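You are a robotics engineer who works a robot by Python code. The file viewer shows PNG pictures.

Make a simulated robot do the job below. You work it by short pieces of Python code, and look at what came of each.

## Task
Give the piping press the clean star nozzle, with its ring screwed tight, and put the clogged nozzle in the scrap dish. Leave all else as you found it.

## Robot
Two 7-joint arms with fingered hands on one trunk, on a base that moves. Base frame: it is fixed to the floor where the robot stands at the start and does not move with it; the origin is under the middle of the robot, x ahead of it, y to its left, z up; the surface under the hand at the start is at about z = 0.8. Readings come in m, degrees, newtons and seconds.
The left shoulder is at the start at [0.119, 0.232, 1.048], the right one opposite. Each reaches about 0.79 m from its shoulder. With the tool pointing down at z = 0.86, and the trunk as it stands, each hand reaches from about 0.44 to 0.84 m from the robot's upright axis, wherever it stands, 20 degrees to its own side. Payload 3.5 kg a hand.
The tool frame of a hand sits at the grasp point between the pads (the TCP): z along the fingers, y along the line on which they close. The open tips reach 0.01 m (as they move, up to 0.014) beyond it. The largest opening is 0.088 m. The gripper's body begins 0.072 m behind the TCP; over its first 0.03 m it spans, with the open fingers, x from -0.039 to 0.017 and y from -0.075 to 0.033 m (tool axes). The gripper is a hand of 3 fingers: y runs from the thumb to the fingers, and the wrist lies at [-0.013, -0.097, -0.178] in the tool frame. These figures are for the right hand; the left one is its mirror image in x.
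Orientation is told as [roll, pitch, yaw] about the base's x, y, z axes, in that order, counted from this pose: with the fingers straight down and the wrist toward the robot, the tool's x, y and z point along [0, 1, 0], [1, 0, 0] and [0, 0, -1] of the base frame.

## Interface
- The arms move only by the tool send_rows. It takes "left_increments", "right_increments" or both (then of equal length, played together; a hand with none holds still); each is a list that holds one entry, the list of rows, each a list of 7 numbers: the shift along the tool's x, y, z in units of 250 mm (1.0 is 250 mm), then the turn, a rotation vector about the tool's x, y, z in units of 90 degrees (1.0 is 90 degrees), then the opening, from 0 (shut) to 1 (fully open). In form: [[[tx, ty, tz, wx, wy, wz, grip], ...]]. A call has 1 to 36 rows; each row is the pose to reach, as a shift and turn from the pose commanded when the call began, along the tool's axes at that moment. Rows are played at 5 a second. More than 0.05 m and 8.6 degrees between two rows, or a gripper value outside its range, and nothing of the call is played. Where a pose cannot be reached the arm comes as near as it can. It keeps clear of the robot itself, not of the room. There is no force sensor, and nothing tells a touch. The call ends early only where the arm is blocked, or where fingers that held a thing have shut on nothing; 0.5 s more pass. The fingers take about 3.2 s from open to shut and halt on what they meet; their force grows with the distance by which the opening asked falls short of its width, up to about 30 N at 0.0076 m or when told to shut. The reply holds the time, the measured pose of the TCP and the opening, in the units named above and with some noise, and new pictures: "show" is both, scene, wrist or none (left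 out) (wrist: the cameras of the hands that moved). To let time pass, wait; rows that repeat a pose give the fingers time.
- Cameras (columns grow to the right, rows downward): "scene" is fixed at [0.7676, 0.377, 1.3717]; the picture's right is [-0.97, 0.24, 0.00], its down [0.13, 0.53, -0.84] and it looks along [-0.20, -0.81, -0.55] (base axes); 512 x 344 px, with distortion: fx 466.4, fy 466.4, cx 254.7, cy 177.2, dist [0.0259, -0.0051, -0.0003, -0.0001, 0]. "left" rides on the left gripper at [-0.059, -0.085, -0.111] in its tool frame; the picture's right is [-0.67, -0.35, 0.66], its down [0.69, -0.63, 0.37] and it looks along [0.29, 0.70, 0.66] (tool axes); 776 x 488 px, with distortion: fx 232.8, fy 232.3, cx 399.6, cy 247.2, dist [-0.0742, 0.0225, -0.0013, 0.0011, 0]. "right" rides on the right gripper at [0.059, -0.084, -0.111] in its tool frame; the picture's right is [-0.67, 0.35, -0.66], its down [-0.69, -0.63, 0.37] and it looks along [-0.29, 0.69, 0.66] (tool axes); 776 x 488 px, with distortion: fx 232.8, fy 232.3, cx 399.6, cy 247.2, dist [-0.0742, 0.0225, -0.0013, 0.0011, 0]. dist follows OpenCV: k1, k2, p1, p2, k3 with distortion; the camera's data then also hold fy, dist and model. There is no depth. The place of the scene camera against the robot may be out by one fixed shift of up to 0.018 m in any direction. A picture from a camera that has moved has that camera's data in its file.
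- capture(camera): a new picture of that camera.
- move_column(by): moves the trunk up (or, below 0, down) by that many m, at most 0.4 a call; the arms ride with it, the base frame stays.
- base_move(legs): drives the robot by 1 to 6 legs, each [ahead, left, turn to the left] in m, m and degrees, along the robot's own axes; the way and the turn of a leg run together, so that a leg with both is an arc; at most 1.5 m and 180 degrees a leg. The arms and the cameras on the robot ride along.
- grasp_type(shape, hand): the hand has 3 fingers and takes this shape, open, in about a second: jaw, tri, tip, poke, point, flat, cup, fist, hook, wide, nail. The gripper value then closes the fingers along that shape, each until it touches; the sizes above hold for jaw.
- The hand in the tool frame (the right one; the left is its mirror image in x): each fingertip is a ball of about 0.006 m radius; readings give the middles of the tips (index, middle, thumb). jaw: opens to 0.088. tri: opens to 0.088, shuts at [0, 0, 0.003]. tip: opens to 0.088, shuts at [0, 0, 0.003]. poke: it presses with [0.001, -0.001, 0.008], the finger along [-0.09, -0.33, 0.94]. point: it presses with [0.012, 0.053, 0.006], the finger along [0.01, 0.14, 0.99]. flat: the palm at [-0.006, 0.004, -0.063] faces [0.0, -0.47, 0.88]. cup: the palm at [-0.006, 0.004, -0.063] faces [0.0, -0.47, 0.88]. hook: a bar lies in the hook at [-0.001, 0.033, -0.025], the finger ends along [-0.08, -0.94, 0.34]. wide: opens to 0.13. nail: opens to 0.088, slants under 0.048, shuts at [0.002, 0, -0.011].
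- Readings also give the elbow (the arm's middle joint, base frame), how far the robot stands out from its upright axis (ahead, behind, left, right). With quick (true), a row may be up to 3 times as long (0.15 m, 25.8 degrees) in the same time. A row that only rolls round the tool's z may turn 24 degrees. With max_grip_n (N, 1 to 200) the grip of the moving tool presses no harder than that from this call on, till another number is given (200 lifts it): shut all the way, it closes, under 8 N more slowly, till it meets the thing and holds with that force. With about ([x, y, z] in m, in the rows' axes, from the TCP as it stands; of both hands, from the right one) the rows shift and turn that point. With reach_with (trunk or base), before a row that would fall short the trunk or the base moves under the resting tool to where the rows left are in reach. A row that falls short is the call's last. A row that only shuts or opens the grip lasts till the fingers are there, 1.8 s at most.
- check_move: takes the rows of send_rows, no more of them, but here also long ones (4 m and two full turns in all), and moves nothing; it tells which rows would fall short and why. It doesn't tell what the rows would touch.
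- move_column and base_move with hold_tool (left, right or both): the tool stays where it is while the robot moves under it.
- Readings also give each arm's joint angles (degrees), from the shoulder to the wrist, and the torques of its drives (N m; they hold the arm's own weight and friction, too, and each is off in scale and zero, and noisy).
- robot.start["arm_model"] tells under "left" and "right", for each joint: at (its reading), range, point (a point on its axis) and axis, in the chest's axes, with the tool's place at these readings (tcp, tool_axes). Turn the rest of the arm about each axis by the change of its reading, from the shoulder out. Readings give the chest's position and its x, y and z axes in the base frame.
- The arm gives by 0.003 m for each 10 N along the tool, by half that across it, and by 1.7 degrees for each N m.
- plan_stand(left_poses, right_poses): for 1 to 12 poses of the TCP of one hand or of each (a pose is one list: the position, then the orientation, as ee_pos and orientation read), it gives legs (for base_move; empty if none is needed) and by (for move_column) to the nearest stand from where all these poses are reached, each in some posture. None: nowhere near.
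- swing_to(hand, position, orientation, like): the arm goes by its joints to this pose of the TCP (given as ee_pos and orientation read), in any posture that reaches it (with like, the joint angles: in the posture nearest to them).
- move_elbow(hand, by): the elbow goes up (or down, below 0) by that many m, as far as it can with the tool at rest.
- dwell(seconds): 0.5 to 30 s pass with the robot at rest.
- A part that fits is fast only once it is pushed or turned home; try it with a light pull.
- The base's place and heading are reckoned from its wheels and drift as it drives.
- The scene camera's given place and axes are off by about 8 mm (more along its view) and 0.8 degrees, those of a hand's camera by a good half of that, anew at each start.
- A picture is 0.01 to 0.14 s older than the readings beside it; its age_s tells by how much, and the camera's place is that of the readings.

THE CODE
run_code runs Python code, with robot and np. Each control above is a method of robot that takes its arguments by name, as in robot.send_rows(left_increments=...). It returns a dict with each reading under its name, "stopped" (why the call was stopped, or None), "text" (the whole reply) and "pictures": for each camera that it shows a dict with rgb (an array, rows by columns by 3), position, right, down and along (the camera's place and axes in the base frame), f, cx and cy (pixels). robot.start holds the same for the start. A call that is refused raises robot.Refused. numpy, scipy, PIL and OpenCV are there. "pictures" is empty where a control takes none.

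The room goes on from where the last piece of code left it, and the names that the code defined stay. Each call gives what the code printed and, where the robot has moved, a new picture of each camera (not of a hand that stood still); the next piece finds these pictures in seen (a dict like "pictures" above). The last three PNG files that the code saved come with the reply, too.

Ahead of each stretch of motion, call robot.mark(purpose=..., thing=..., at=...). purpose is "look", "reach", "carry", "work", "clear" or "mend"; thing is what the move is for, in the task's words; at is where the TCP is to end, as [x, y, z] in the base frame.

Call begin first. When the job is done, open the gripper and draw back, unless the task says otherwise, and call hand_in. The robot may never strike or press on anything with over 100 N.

Request:
begin()

```text
The code runs in /workdir/runs/start0.
t: 0.0
left_ee_pos: [0.4421, 0.0407, 0.965]
left_orientation: [0.0, 0.1, 0.1]
left_width: 0.0877
left_shape: jaw
left_fingertips: [[-0.0055, 0.0478, 0.0021], [0.0092, 0.049, 0.0039], [0.0002, -0.0499, 0.0006]]
left_joint angles: [117.9, 52.6, -69.8, 130.1, 115.7, -118.9, 143.0]
left_joint torques: [8.0, 3.63, 3.36, -0.92, -0.24, -0.08, -0.1]
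left_elbow: [0.3841, 0.3377, 1.146]
right_ee_pos: [0.4175, -0.3186, 1.011]
right_orientation: [0.0, 0.1, 0.0]
right_width: 0.0875
right_shape: jaw
right_fingertips: [[0.0053, 0.0491, 0.0017], [-0.0093, 0.0497, 0.0024], [-0.0004, -0.0499, 0.0007]]
right_joint angles: [53.5, 140.3, -22.6, 135.2, 126.0, -53.2, 55.4]
right_joint torques: [2.1, 5.61, 4.27, -3.32, -0.04, 0.21, 0.13]
right_elbow: [0.0581, -0.4502, 1.2377]
trunk travel left (down, up): [-0.123, 0.332]
robot x, y, heading: [-0.0003, -0.0012, 0.1]
stands out: [0.506, 0.238, 0.396, 0.529]
chest position: [0.0594, -0.0008, 1.036]
chest axes: [[0.9576, 0.0002, -0.288], [0.0, 1.0, 0.0008], [0.288, -0.0008, 0.9576]]
at 0 s; pictures: scene, right, left
```

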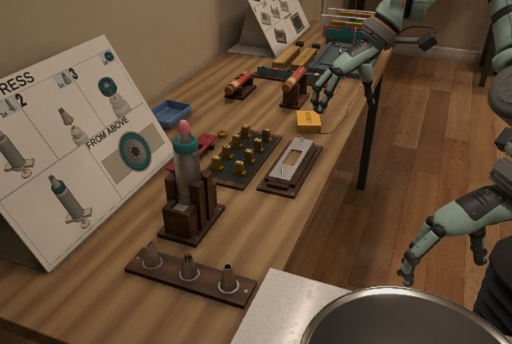

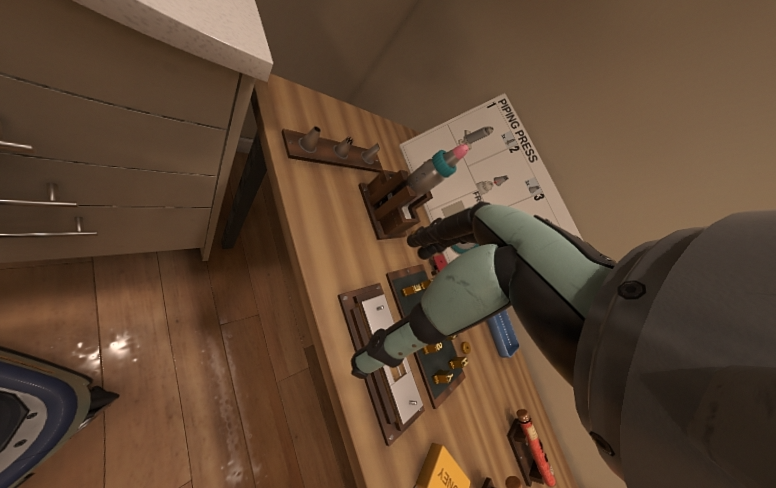

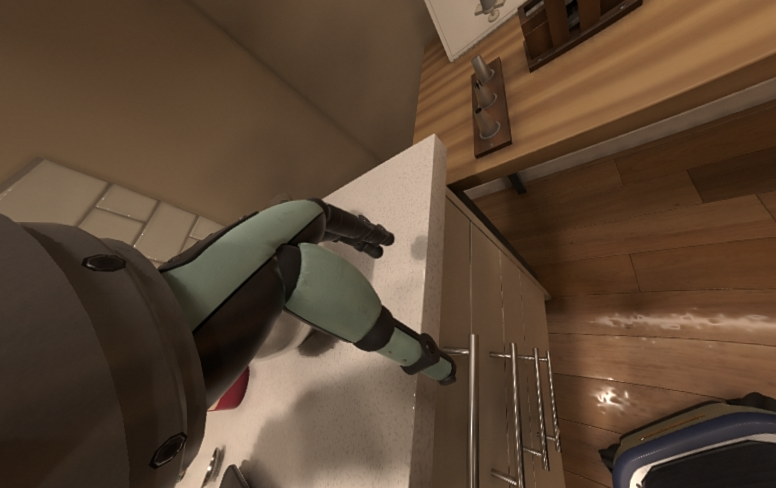

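```python
from PIL import Image
import cv2
print(robot.start.keys())
P=robot.start['pictures']
for k,v in P.items():
    print(k,{a:(b if a!='rgb' else b.shape) for a,b in v.items()})
def crop(p,box,s,name):
    im=Image.fromarray(p['rgb'] if isinstance(p,dict) else p).crop(box)
    im=im.resize((int(im.width*s),int(im.height*s)),Image.BICUBIC); im.save(name)
crop(P['scene'],(0,20,200,280),5,'a.png')
crop(P['scene'],(110,90,340,320),5,'b.png')
crop(P['right'],(270,80,580,280),4,'c.png')
print(robot.start['arm_model'])
```

```text
dict_keys(['stopped', 'text', 't', 'left_ee_pos', 'left_orientation', 'left_width', 'left_shape', 'left_fingertips', 'left_joint angles', 'left_joint torques', 'left_elbow', 'right_ee_pos', 'right_orientation', 'right_width', 'right_shape', 'right_fingertips', 'right_joint angles', 'right_joint torques', 'right_elbow', 'trunk travel left (down, up)', 'robot x, y, heading', 'stands out', 'chest position', 'chest axes', 'pictures', 'arm_model'])
scene {'position': array([0.7676, 0.377 , 1.3717]), 'right': array([-0.9716,  0.2365,  0.    ]), 'down': array([ 0.1294,  0.5317, -0.837 ]), 'along': array([-0.1979, -0.8133, -0.5472]), 'f': 466.4, 'cx': 254.7, 'cy': 177.2, 'fy': 466.4, 'dist': array([ 0.0259, -0.0051, -0.0003, -0.0001,  0.    ]), 'model': 'radial', 'age_s': 0.079, 'rgb': (344, 512, 3)}
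right {'position': array([ 0.3339, -0.2615,  1.1207]), 'right': array([ 0.3493, -0.6693,  0.6558]), 'down': array([-0.6285, -0.6864, -0.3658]), 'along': array([ 0.6949, -0.2844, -0.6605]), 'f': 232.8, 'cx': 399.6, 'cy': 247.2, 'fy': 232.3, 'dist': array([-0.0742,  0.0225, -0.0013,  0.0011,  0.    ]), 'model': 'radial', 'age_s': 0.097, 'rgb': (488, 776, 3)}
left {'position': array([ 0.3564, -0.0185,  1.0752]), 'right': array([-0.3499, -0.67  , -0.6547]), 'down': array([-0.6298,  0.6857, -0.365 ]), 'along': array([ 0.6935,  0.2847, -0.6618]), 'f': 232.8, 'cx': 399.6, 'cy': 247.2, 'fy': 232.3, 'dist': array([-0.0742,  0.0225, -0.0013,  0.0011,  0.    ]), 'model': 'radial', 'age_s': 0.071, 'rgb': (488, 776, 3)}
{'left': {'at': [117.86, 52.65, -69.82, 130.1, 115.74, -118.92, 142.97], 'range': [[-66.0, 170.0], [-23.0, 147.0], [-147.0, 147.0], [2.0, 144.0], [-164.0, 164.0], [-164.0, 164.0], [-172.0, 172.0]], 'point': [[0.0363, 0.1739, 0.0003], [0.0538, 0.2327, 0.0282], [0.1187, 0.2726, 0.0768], [0.2793, 0.3399, 0.199], [0.2811, 0.2443, 0.2066], [0.2386, 0.0558, 0.1855], [0.283, 0.0558, 0.1531]], 'axis': [[0.0008, -0.9556, -0.2947], [-0.4703, -0.2605, 0.8432], [-0.7184, -0.442, -0.5372], [0.6182, -0.0516, -0.7843], [0.2188, 0.9697, 0.1087], [-0.7119, 0.6907, -0.1271], [-0.8077, 0.0002, 0.5896]], 'slides': [False, False, False, False, False, False, False], 'tcp': [0.3829, 0.043, 0.0435], 'tool_axes': [[-0.0006, 1.0, -0.0012], [0.957, 0.001, 0.2902], [0.2902, -0.001, -0.957]]}, 'right': {'at': [53.47, 140.35, -22.58, 135.23, 125.98, -53.18, 55.39], 'range': [[-66.0, 170.0], [-23.0, 147.0], [-147.0, 147.0], [2.0, 144.0], [-164.0, 164.0], [-164.0, 164.0], [-172.0, 172.0]], 'point': [[0.0362, -0.1721, 0.0006], [0.0521, -0.2371, 0.0084], [0.0122, -0.3007, 0.0587], [-0.0576, -0.4499, 0.1933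], [0.0306, -0.4218, 0.2186], [0.2018, -0.3299, 0.2226], [0.2463, -0.33, 0.1902]], 'axis': [[-0.0012, -0.9551, 0.2963], [-0.5926, -0.2379, -0.7695], [-0.4416, -0.703, 0.5575], [-0.3944, 0.7102, 0.5832], [0.881, 0.4726, 0.0204], [0.8243, -0.4906, 0.2826], [0.8082, -0.001, -0.589]], 'slides': [False, False, False, False, False, False, False], 'tcp': [0.3463, -0.3175, 0.0806], 'tool_axes': [[-0.0007, 1.0, -0.0026], [0.9567, 0.0014, 0.291], [0.291, -0.0023, -0.9567]]}}
at 0 s; pictures: a.png, b.png, c.png
```

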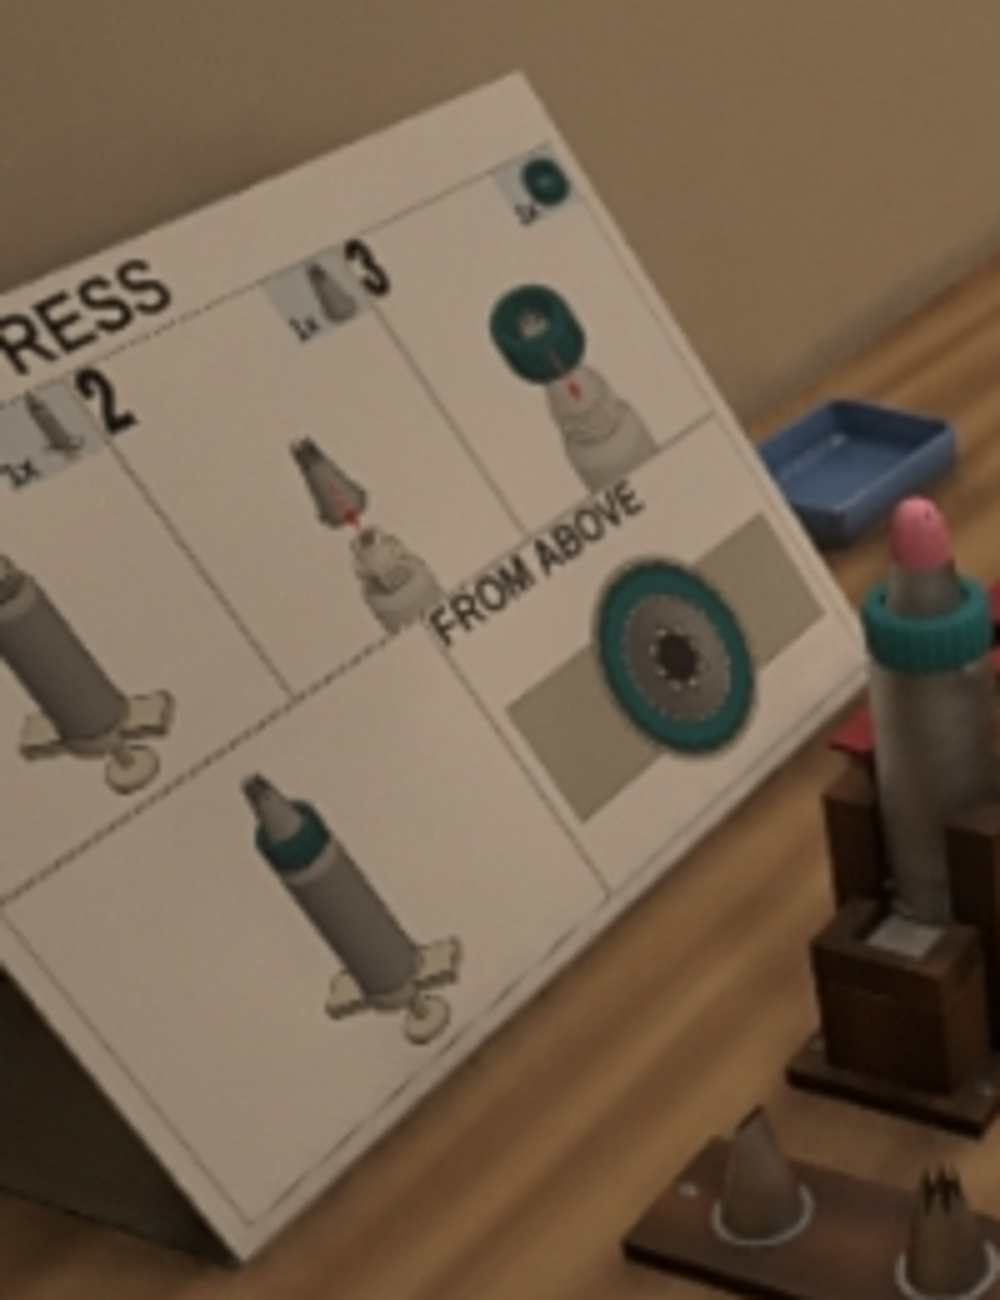

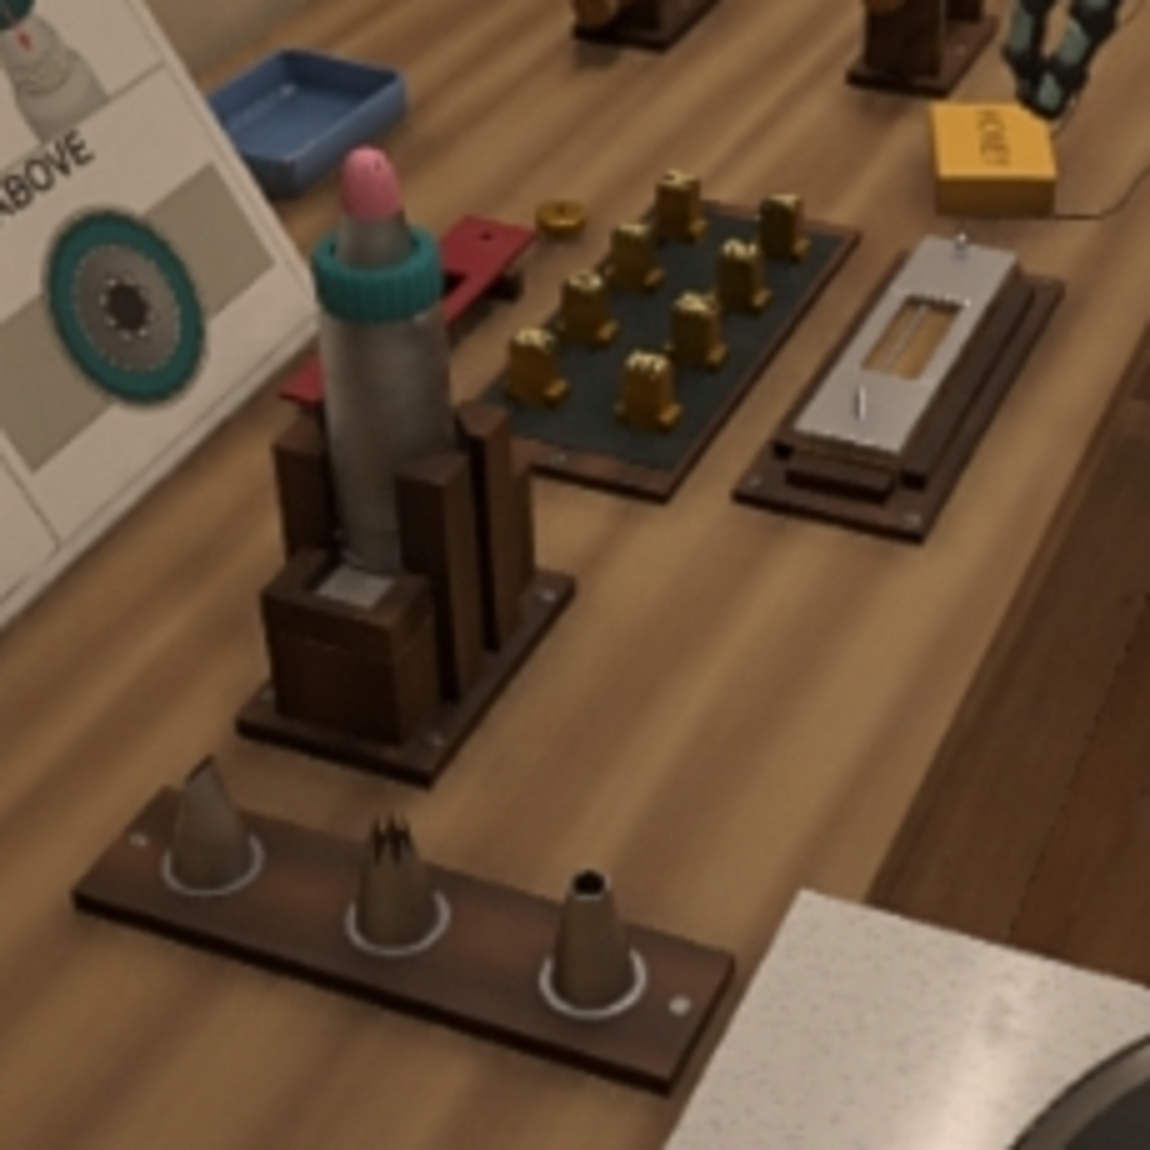

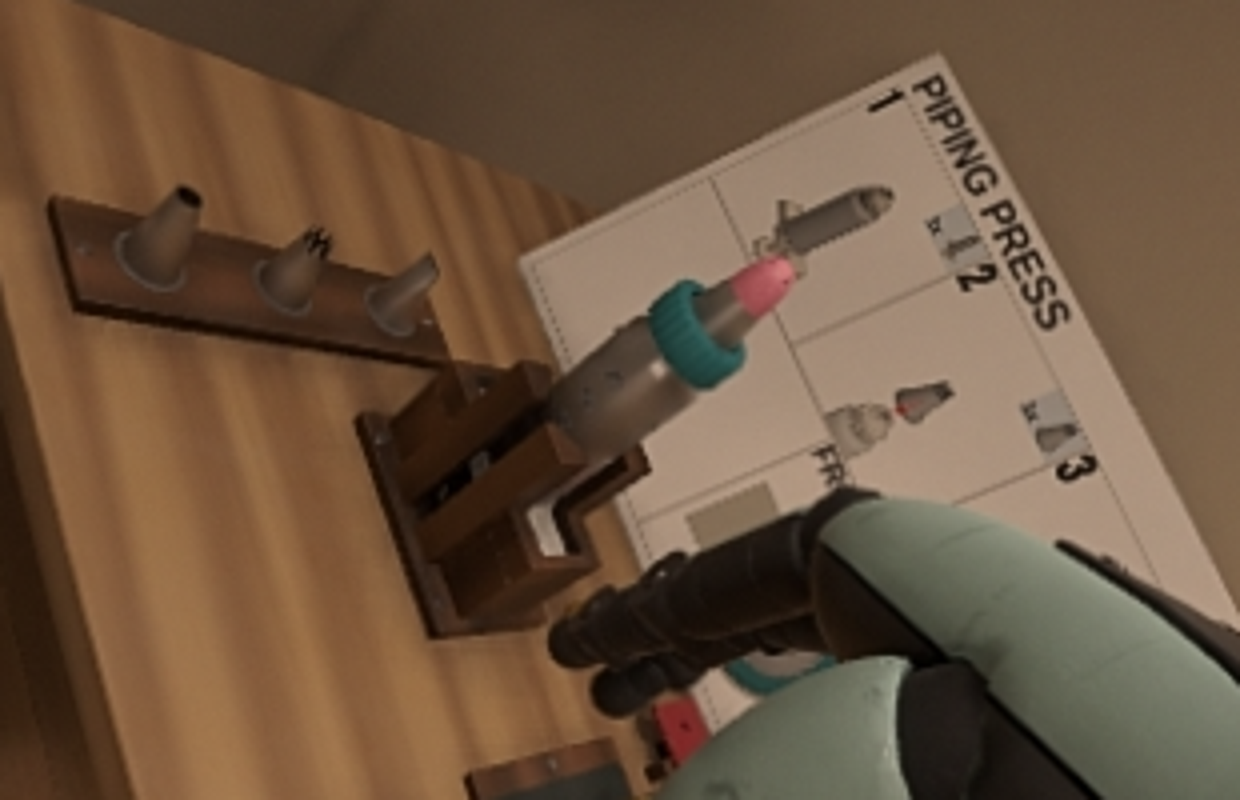

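```python
def Kd(p):
    return np.array([[p['f'],0,p['cx']],[0,p.get('fy',p['f']),p['cy']],[0,0,1.]]),np.array(p['dist'],float)
def Rc(p): return np.array([p['right'],p['down'],p['along']]).T
def ray(p,uv):
    K,d=Kd(p)
    x=cv2.undistortPointsIter(np.array([[uv]],float),K,d,None,None,(cv2.TERM_CRITERIA_COUNT|cv2.TERM_CRITERIA_EPS,100,1e-10))[0,0]
    v=Rc(p)@np.array([x[0],x[1],1]); return np.array(p['position']),v/np.linalg.norm(v)
def proj(p,X):
    K,d=Kd(p); X=np.atleast_2d(np.array(X,float))
    Y=(X-p['position'])@Rc(p)
    return cv2.projectPoints(Y,np.zeros(3),np.zeros(3),K,d)[0][:,0]
def tri(*obs):
    A=np.zeros((3,3));b=np.zeros(3);rs=[ray(p,uv) for p,uv in obs]
    for o,v in rs:
        M=np.eye(3)-np.outer(v,v);A+=M;b+=M@o
    X=np.linalg.solve(A,b)
    return X.round(4),[round(float(np.linalg.norm(np.cross(X-o,v))),4) for o,v in rs]
def onz(p,uv,z):
    o,v=ray(p,uv); return (o+v*(z-o[2])/v[2]).round(4)
S,R_,L_=P['scene'],P['right'],P['left']
sb=lambda x,y:(110+x/5-.5,90+y/5-.5)
rc=lambda x,y:(270+x/4-.5,80+y/4-.5)
print('pink tip',tri((S,sb(367,150)),(R_,rc(790,265))))
print('round tip',tri((S,sb(590,882)),(R_,rc(187,197))))
print('star tip',tri((S,sb(390,830)),(R_,rc(320,238))))
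print('leaf tip',tri((S,sb(203,768)),(R_,rc(433,263))))
print('rack corner',tri((S,sb(733,957)),(R_,rc(78,305))))
print('rack corner2',tri((S,sb(668,1078)),(R_,rc(53,197))))
print('stand corner',tri((S,sb(430,768)),(R_,rc(362,413))))
print('stand corner2',tri((S,sb(573,578)),(R_,rc(437,634))))
print('counter corner',tri((S,sb(803,890)),(R_,(272,63)),(L_,(435,134))))
crop(P['left'],(410,0,660,180),5,'a.png')
crop(P['scene'],(200,0,420,140),6,'b.png')
crop(P['right'],(330,230,590,488),4,'c.png')
```

```text
pink tip (array([ 0.7161, -0.3277,  1.0205]), [0.0087, 0.0087])
round tip (array([ 0.678 , -0.1447,  0.8555]), [0.008, 0.008])
star tip (array([ 0.7358, -0.1851,  0.8523]), [0.0086, 0.0086])
leaf tip (array([ 0.7928, -0.2253,  0.8555]), [0.0084, 0.0084])
rack corner (array([ 0.6314, -0.1463,  0.8112]), [0.0079, 0.0079])
rack corner2 (array([ 0.6636, -0.1019,  0.8122]), [0.0069, 0.0069])
stand corner (array([ 0.7161, -0.2562,  0.8136]), [0.0087, 0.0087])
stand corner2 (array([ 0.6457, -0.3549,  0.8128]), [0.0097, 0.0097])
counter corner (array([ 0.6315, -0.0683,  0.9104]), [0.0095, 0.0047, 0.0052])
at 0 s; pictures: a.png, b.png, c.png
```

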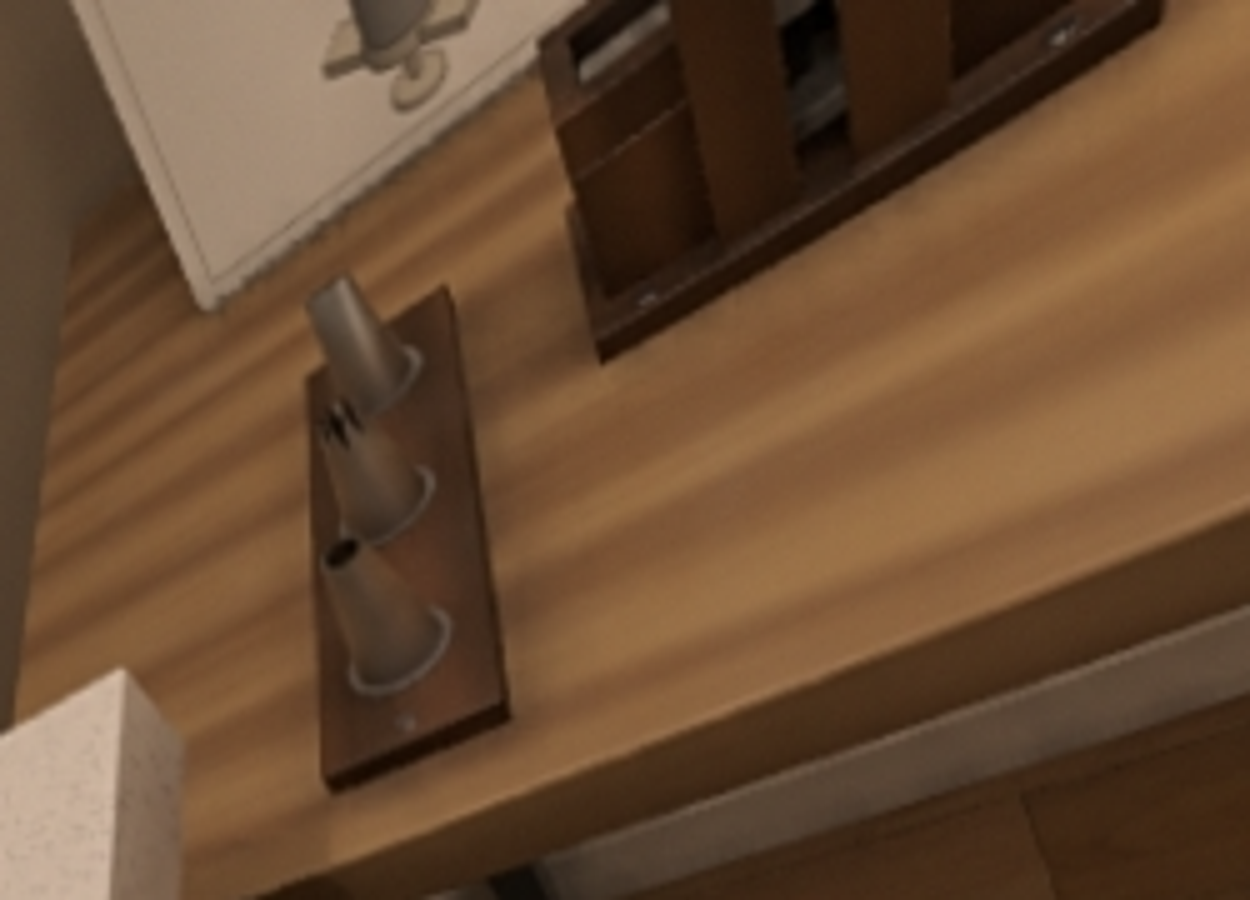

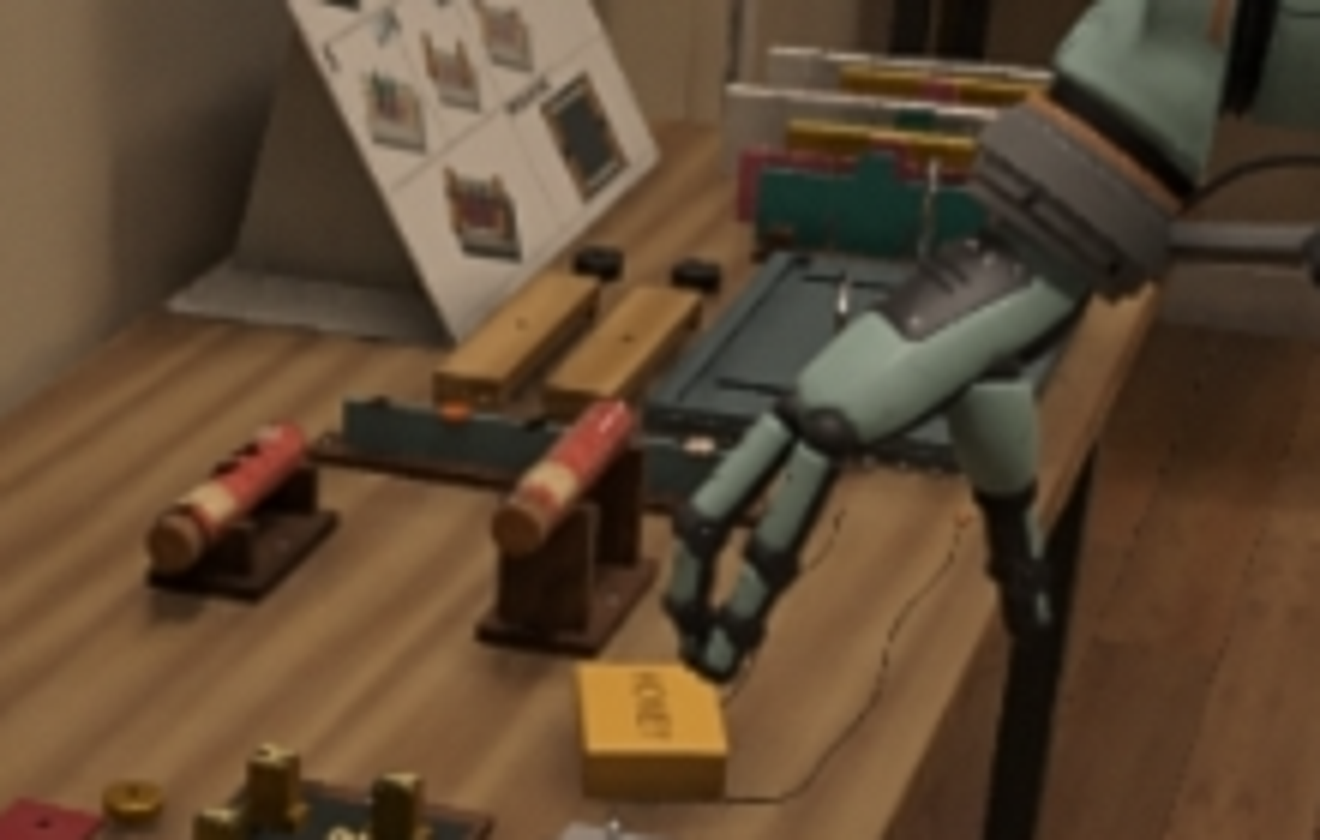

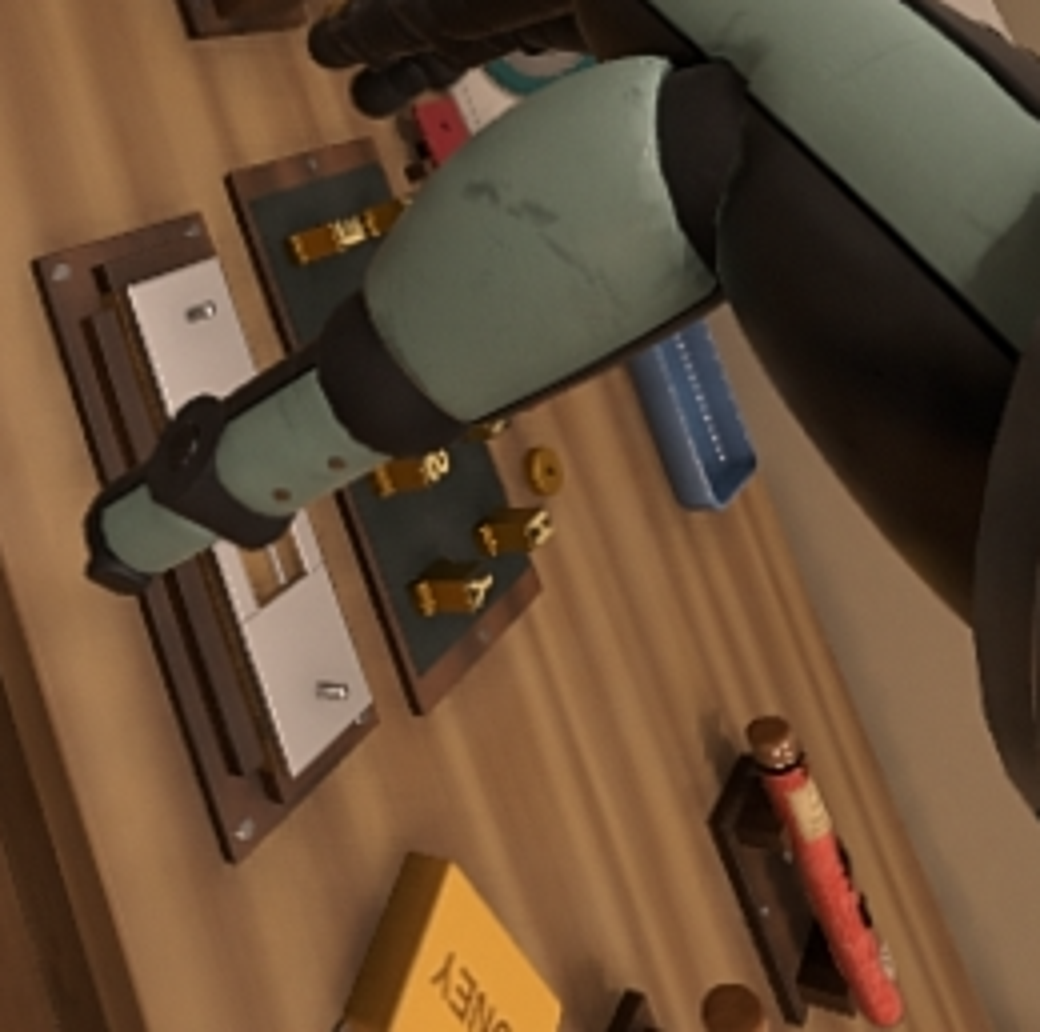

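```python
from scipy.spatial.transform import Rotation as Rot
R0=np.array([[0,1,0],[1,0,0],[0,0,-1.]]).T
def Rof(o): return Rot.from_euler('xyz',o,degrees=True).as_matrix()@R0
def oof(R): return Rot.from_matrix(R@R0.T).as_euler('xyz',degrees=True)
st=robot.start
def tips(s,h): return np.array(s[h+'_ee_pos'])+np.array(s[h+'_fingertips'])@Rof(s[h+'_orientation']).T
for h in('left','right'):
    print(h,proj(S,tips(st,h)),proj(P[h],tips(st,h)))
def avg(cam,n=6):
    ps=[robot.capture(camera=cam) for i in range(n)]
    p=dict(ps[-1]['pictures'][cam]); 
    p['rgb']=np.mean([q['pictures'][cam]['rgb'].astype(float) for q in ps],0).round().astype(np.uint8)
    for k in('position','right','down','along'): p[k]=np.mean([q['pictures'][cam][k] for q in ps],0)
    return p,ps
S,ps=avg('scene'); print(ps[-1].keys(), ps[-1]['text'])
R_,_=avg('right'); L_,_=avg('left')
from PIL import ImageDraw
def view(p,box,s,name,pts=None,grid=10,gain=1.0):
    a=p['rgb'].astype(float)/255
    a=(np.clip(a,0,1)**(1/gain)*255).astype(np.uint8)
    im=Image.fromarray(a).crop(box)
    im=im.resize((int(im.width*s),int(im.height*s)),Image.BICUBIC); d=ImageDraw.Draw(im)
    if grid:
        for x in range(-(-box[0]//grid)*grid,box[2],grid):
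            X=(x-box[0]+.5)*s; d.line([X,0,X,8],fill='yellow'); d.text((X+2,8),str(x),fill='yellow')
        for y in range(-(-box[1]//grid)*grid,box[3],grid):
            Y=(y-box[1]+.5)*s; d.line([0,Y,8,Y],fill='yellow'); d.text((10,Y-5),str(y),fill='yellow')
    if pts is not None:
        for u,v in pts:
            X=(u-box[0]+.5)*s;Y=(v-box[1]+.5)*s; d.ellipse([X-1.5,Y-1.5,X+1.5,Y+1.5],fill='lime')
    im.save(name)
view(S,(290,60,440,300),5,'a.png',np.vstack([proj(S,tips(st,h)) for h in('left','right')]),gain=1.5)
view(R_,(330,210,470,400),6,'b.png',proj(R_,tips(st,'right')),gain=1.5)
view(L_,(340,210,480,400),6,'c.png',proj(L_,tips(st,'left')),gain=1.5)
```

```text
left [[413.67698203 282.00291013]
 [419.01873754 292.33784885]
 [489.45277722 270.58612233]] [[387.89101871 239.32163383]
 [377.07970557 251.89923121]
 [439.76703824 362.9387412 ]]
right [[328.32261002 118.73756482]
 [324.98165577 115.60539951]
 [378.94766605 110.96511603]] [[409.79576985 238.11346448]
 [421.45226012 250.74798699]
 [355.05811775 365.31833173]]
dict_keys(['stopped', 'text', 'taken', 'pictures']) taken
at 0 s; pictures: a.png, b.png, c.png
```

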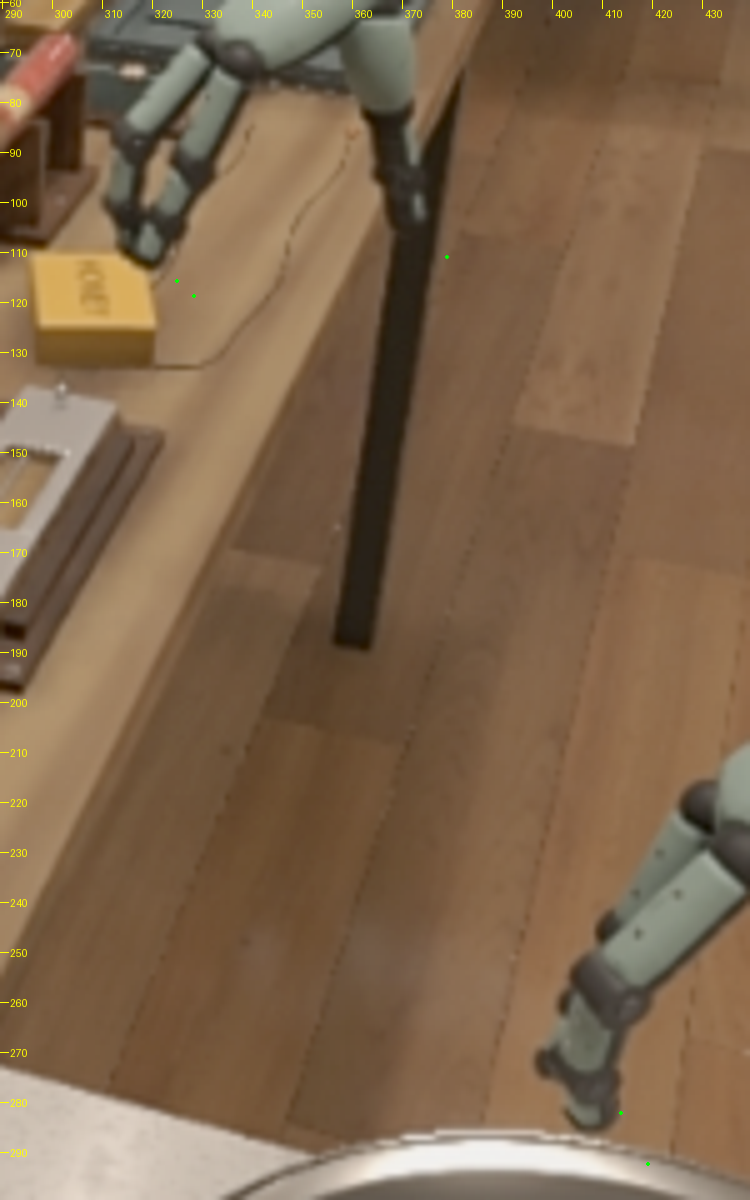

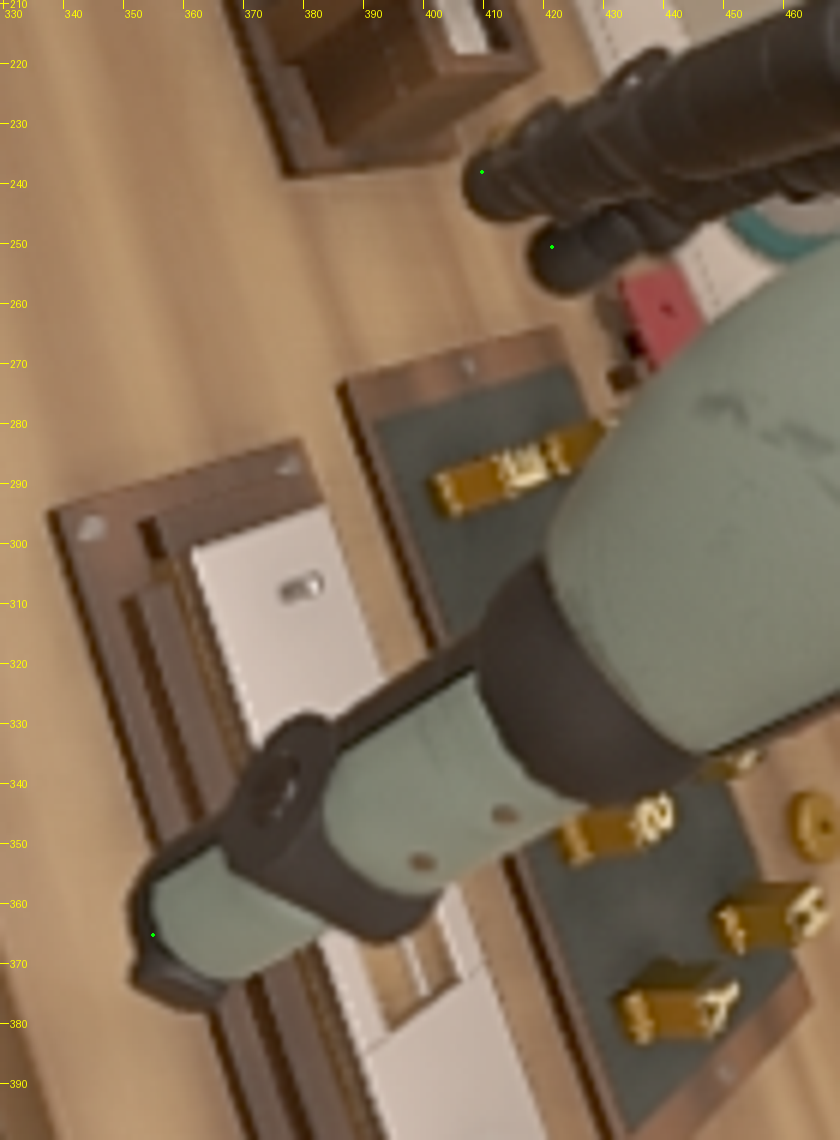

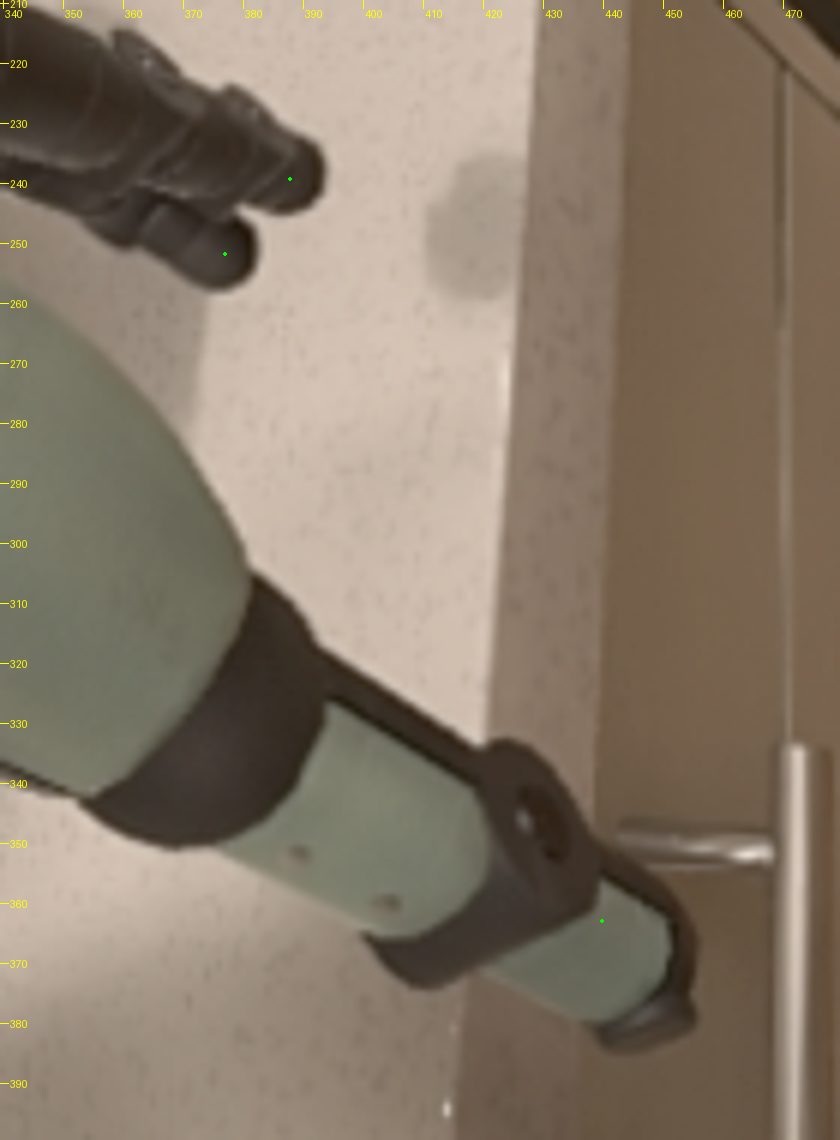

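```python
view(S,(115,110,335,315),6,'a.png',gain=1.6)
view(R_,(270,110,480,310),6,'b.png',gain=1.6)
view(L_,(425,0,650,165),6,'c.png',gain=1.6)
```

```text
at 0 s; pictures: a.png, b.png, c.png
```

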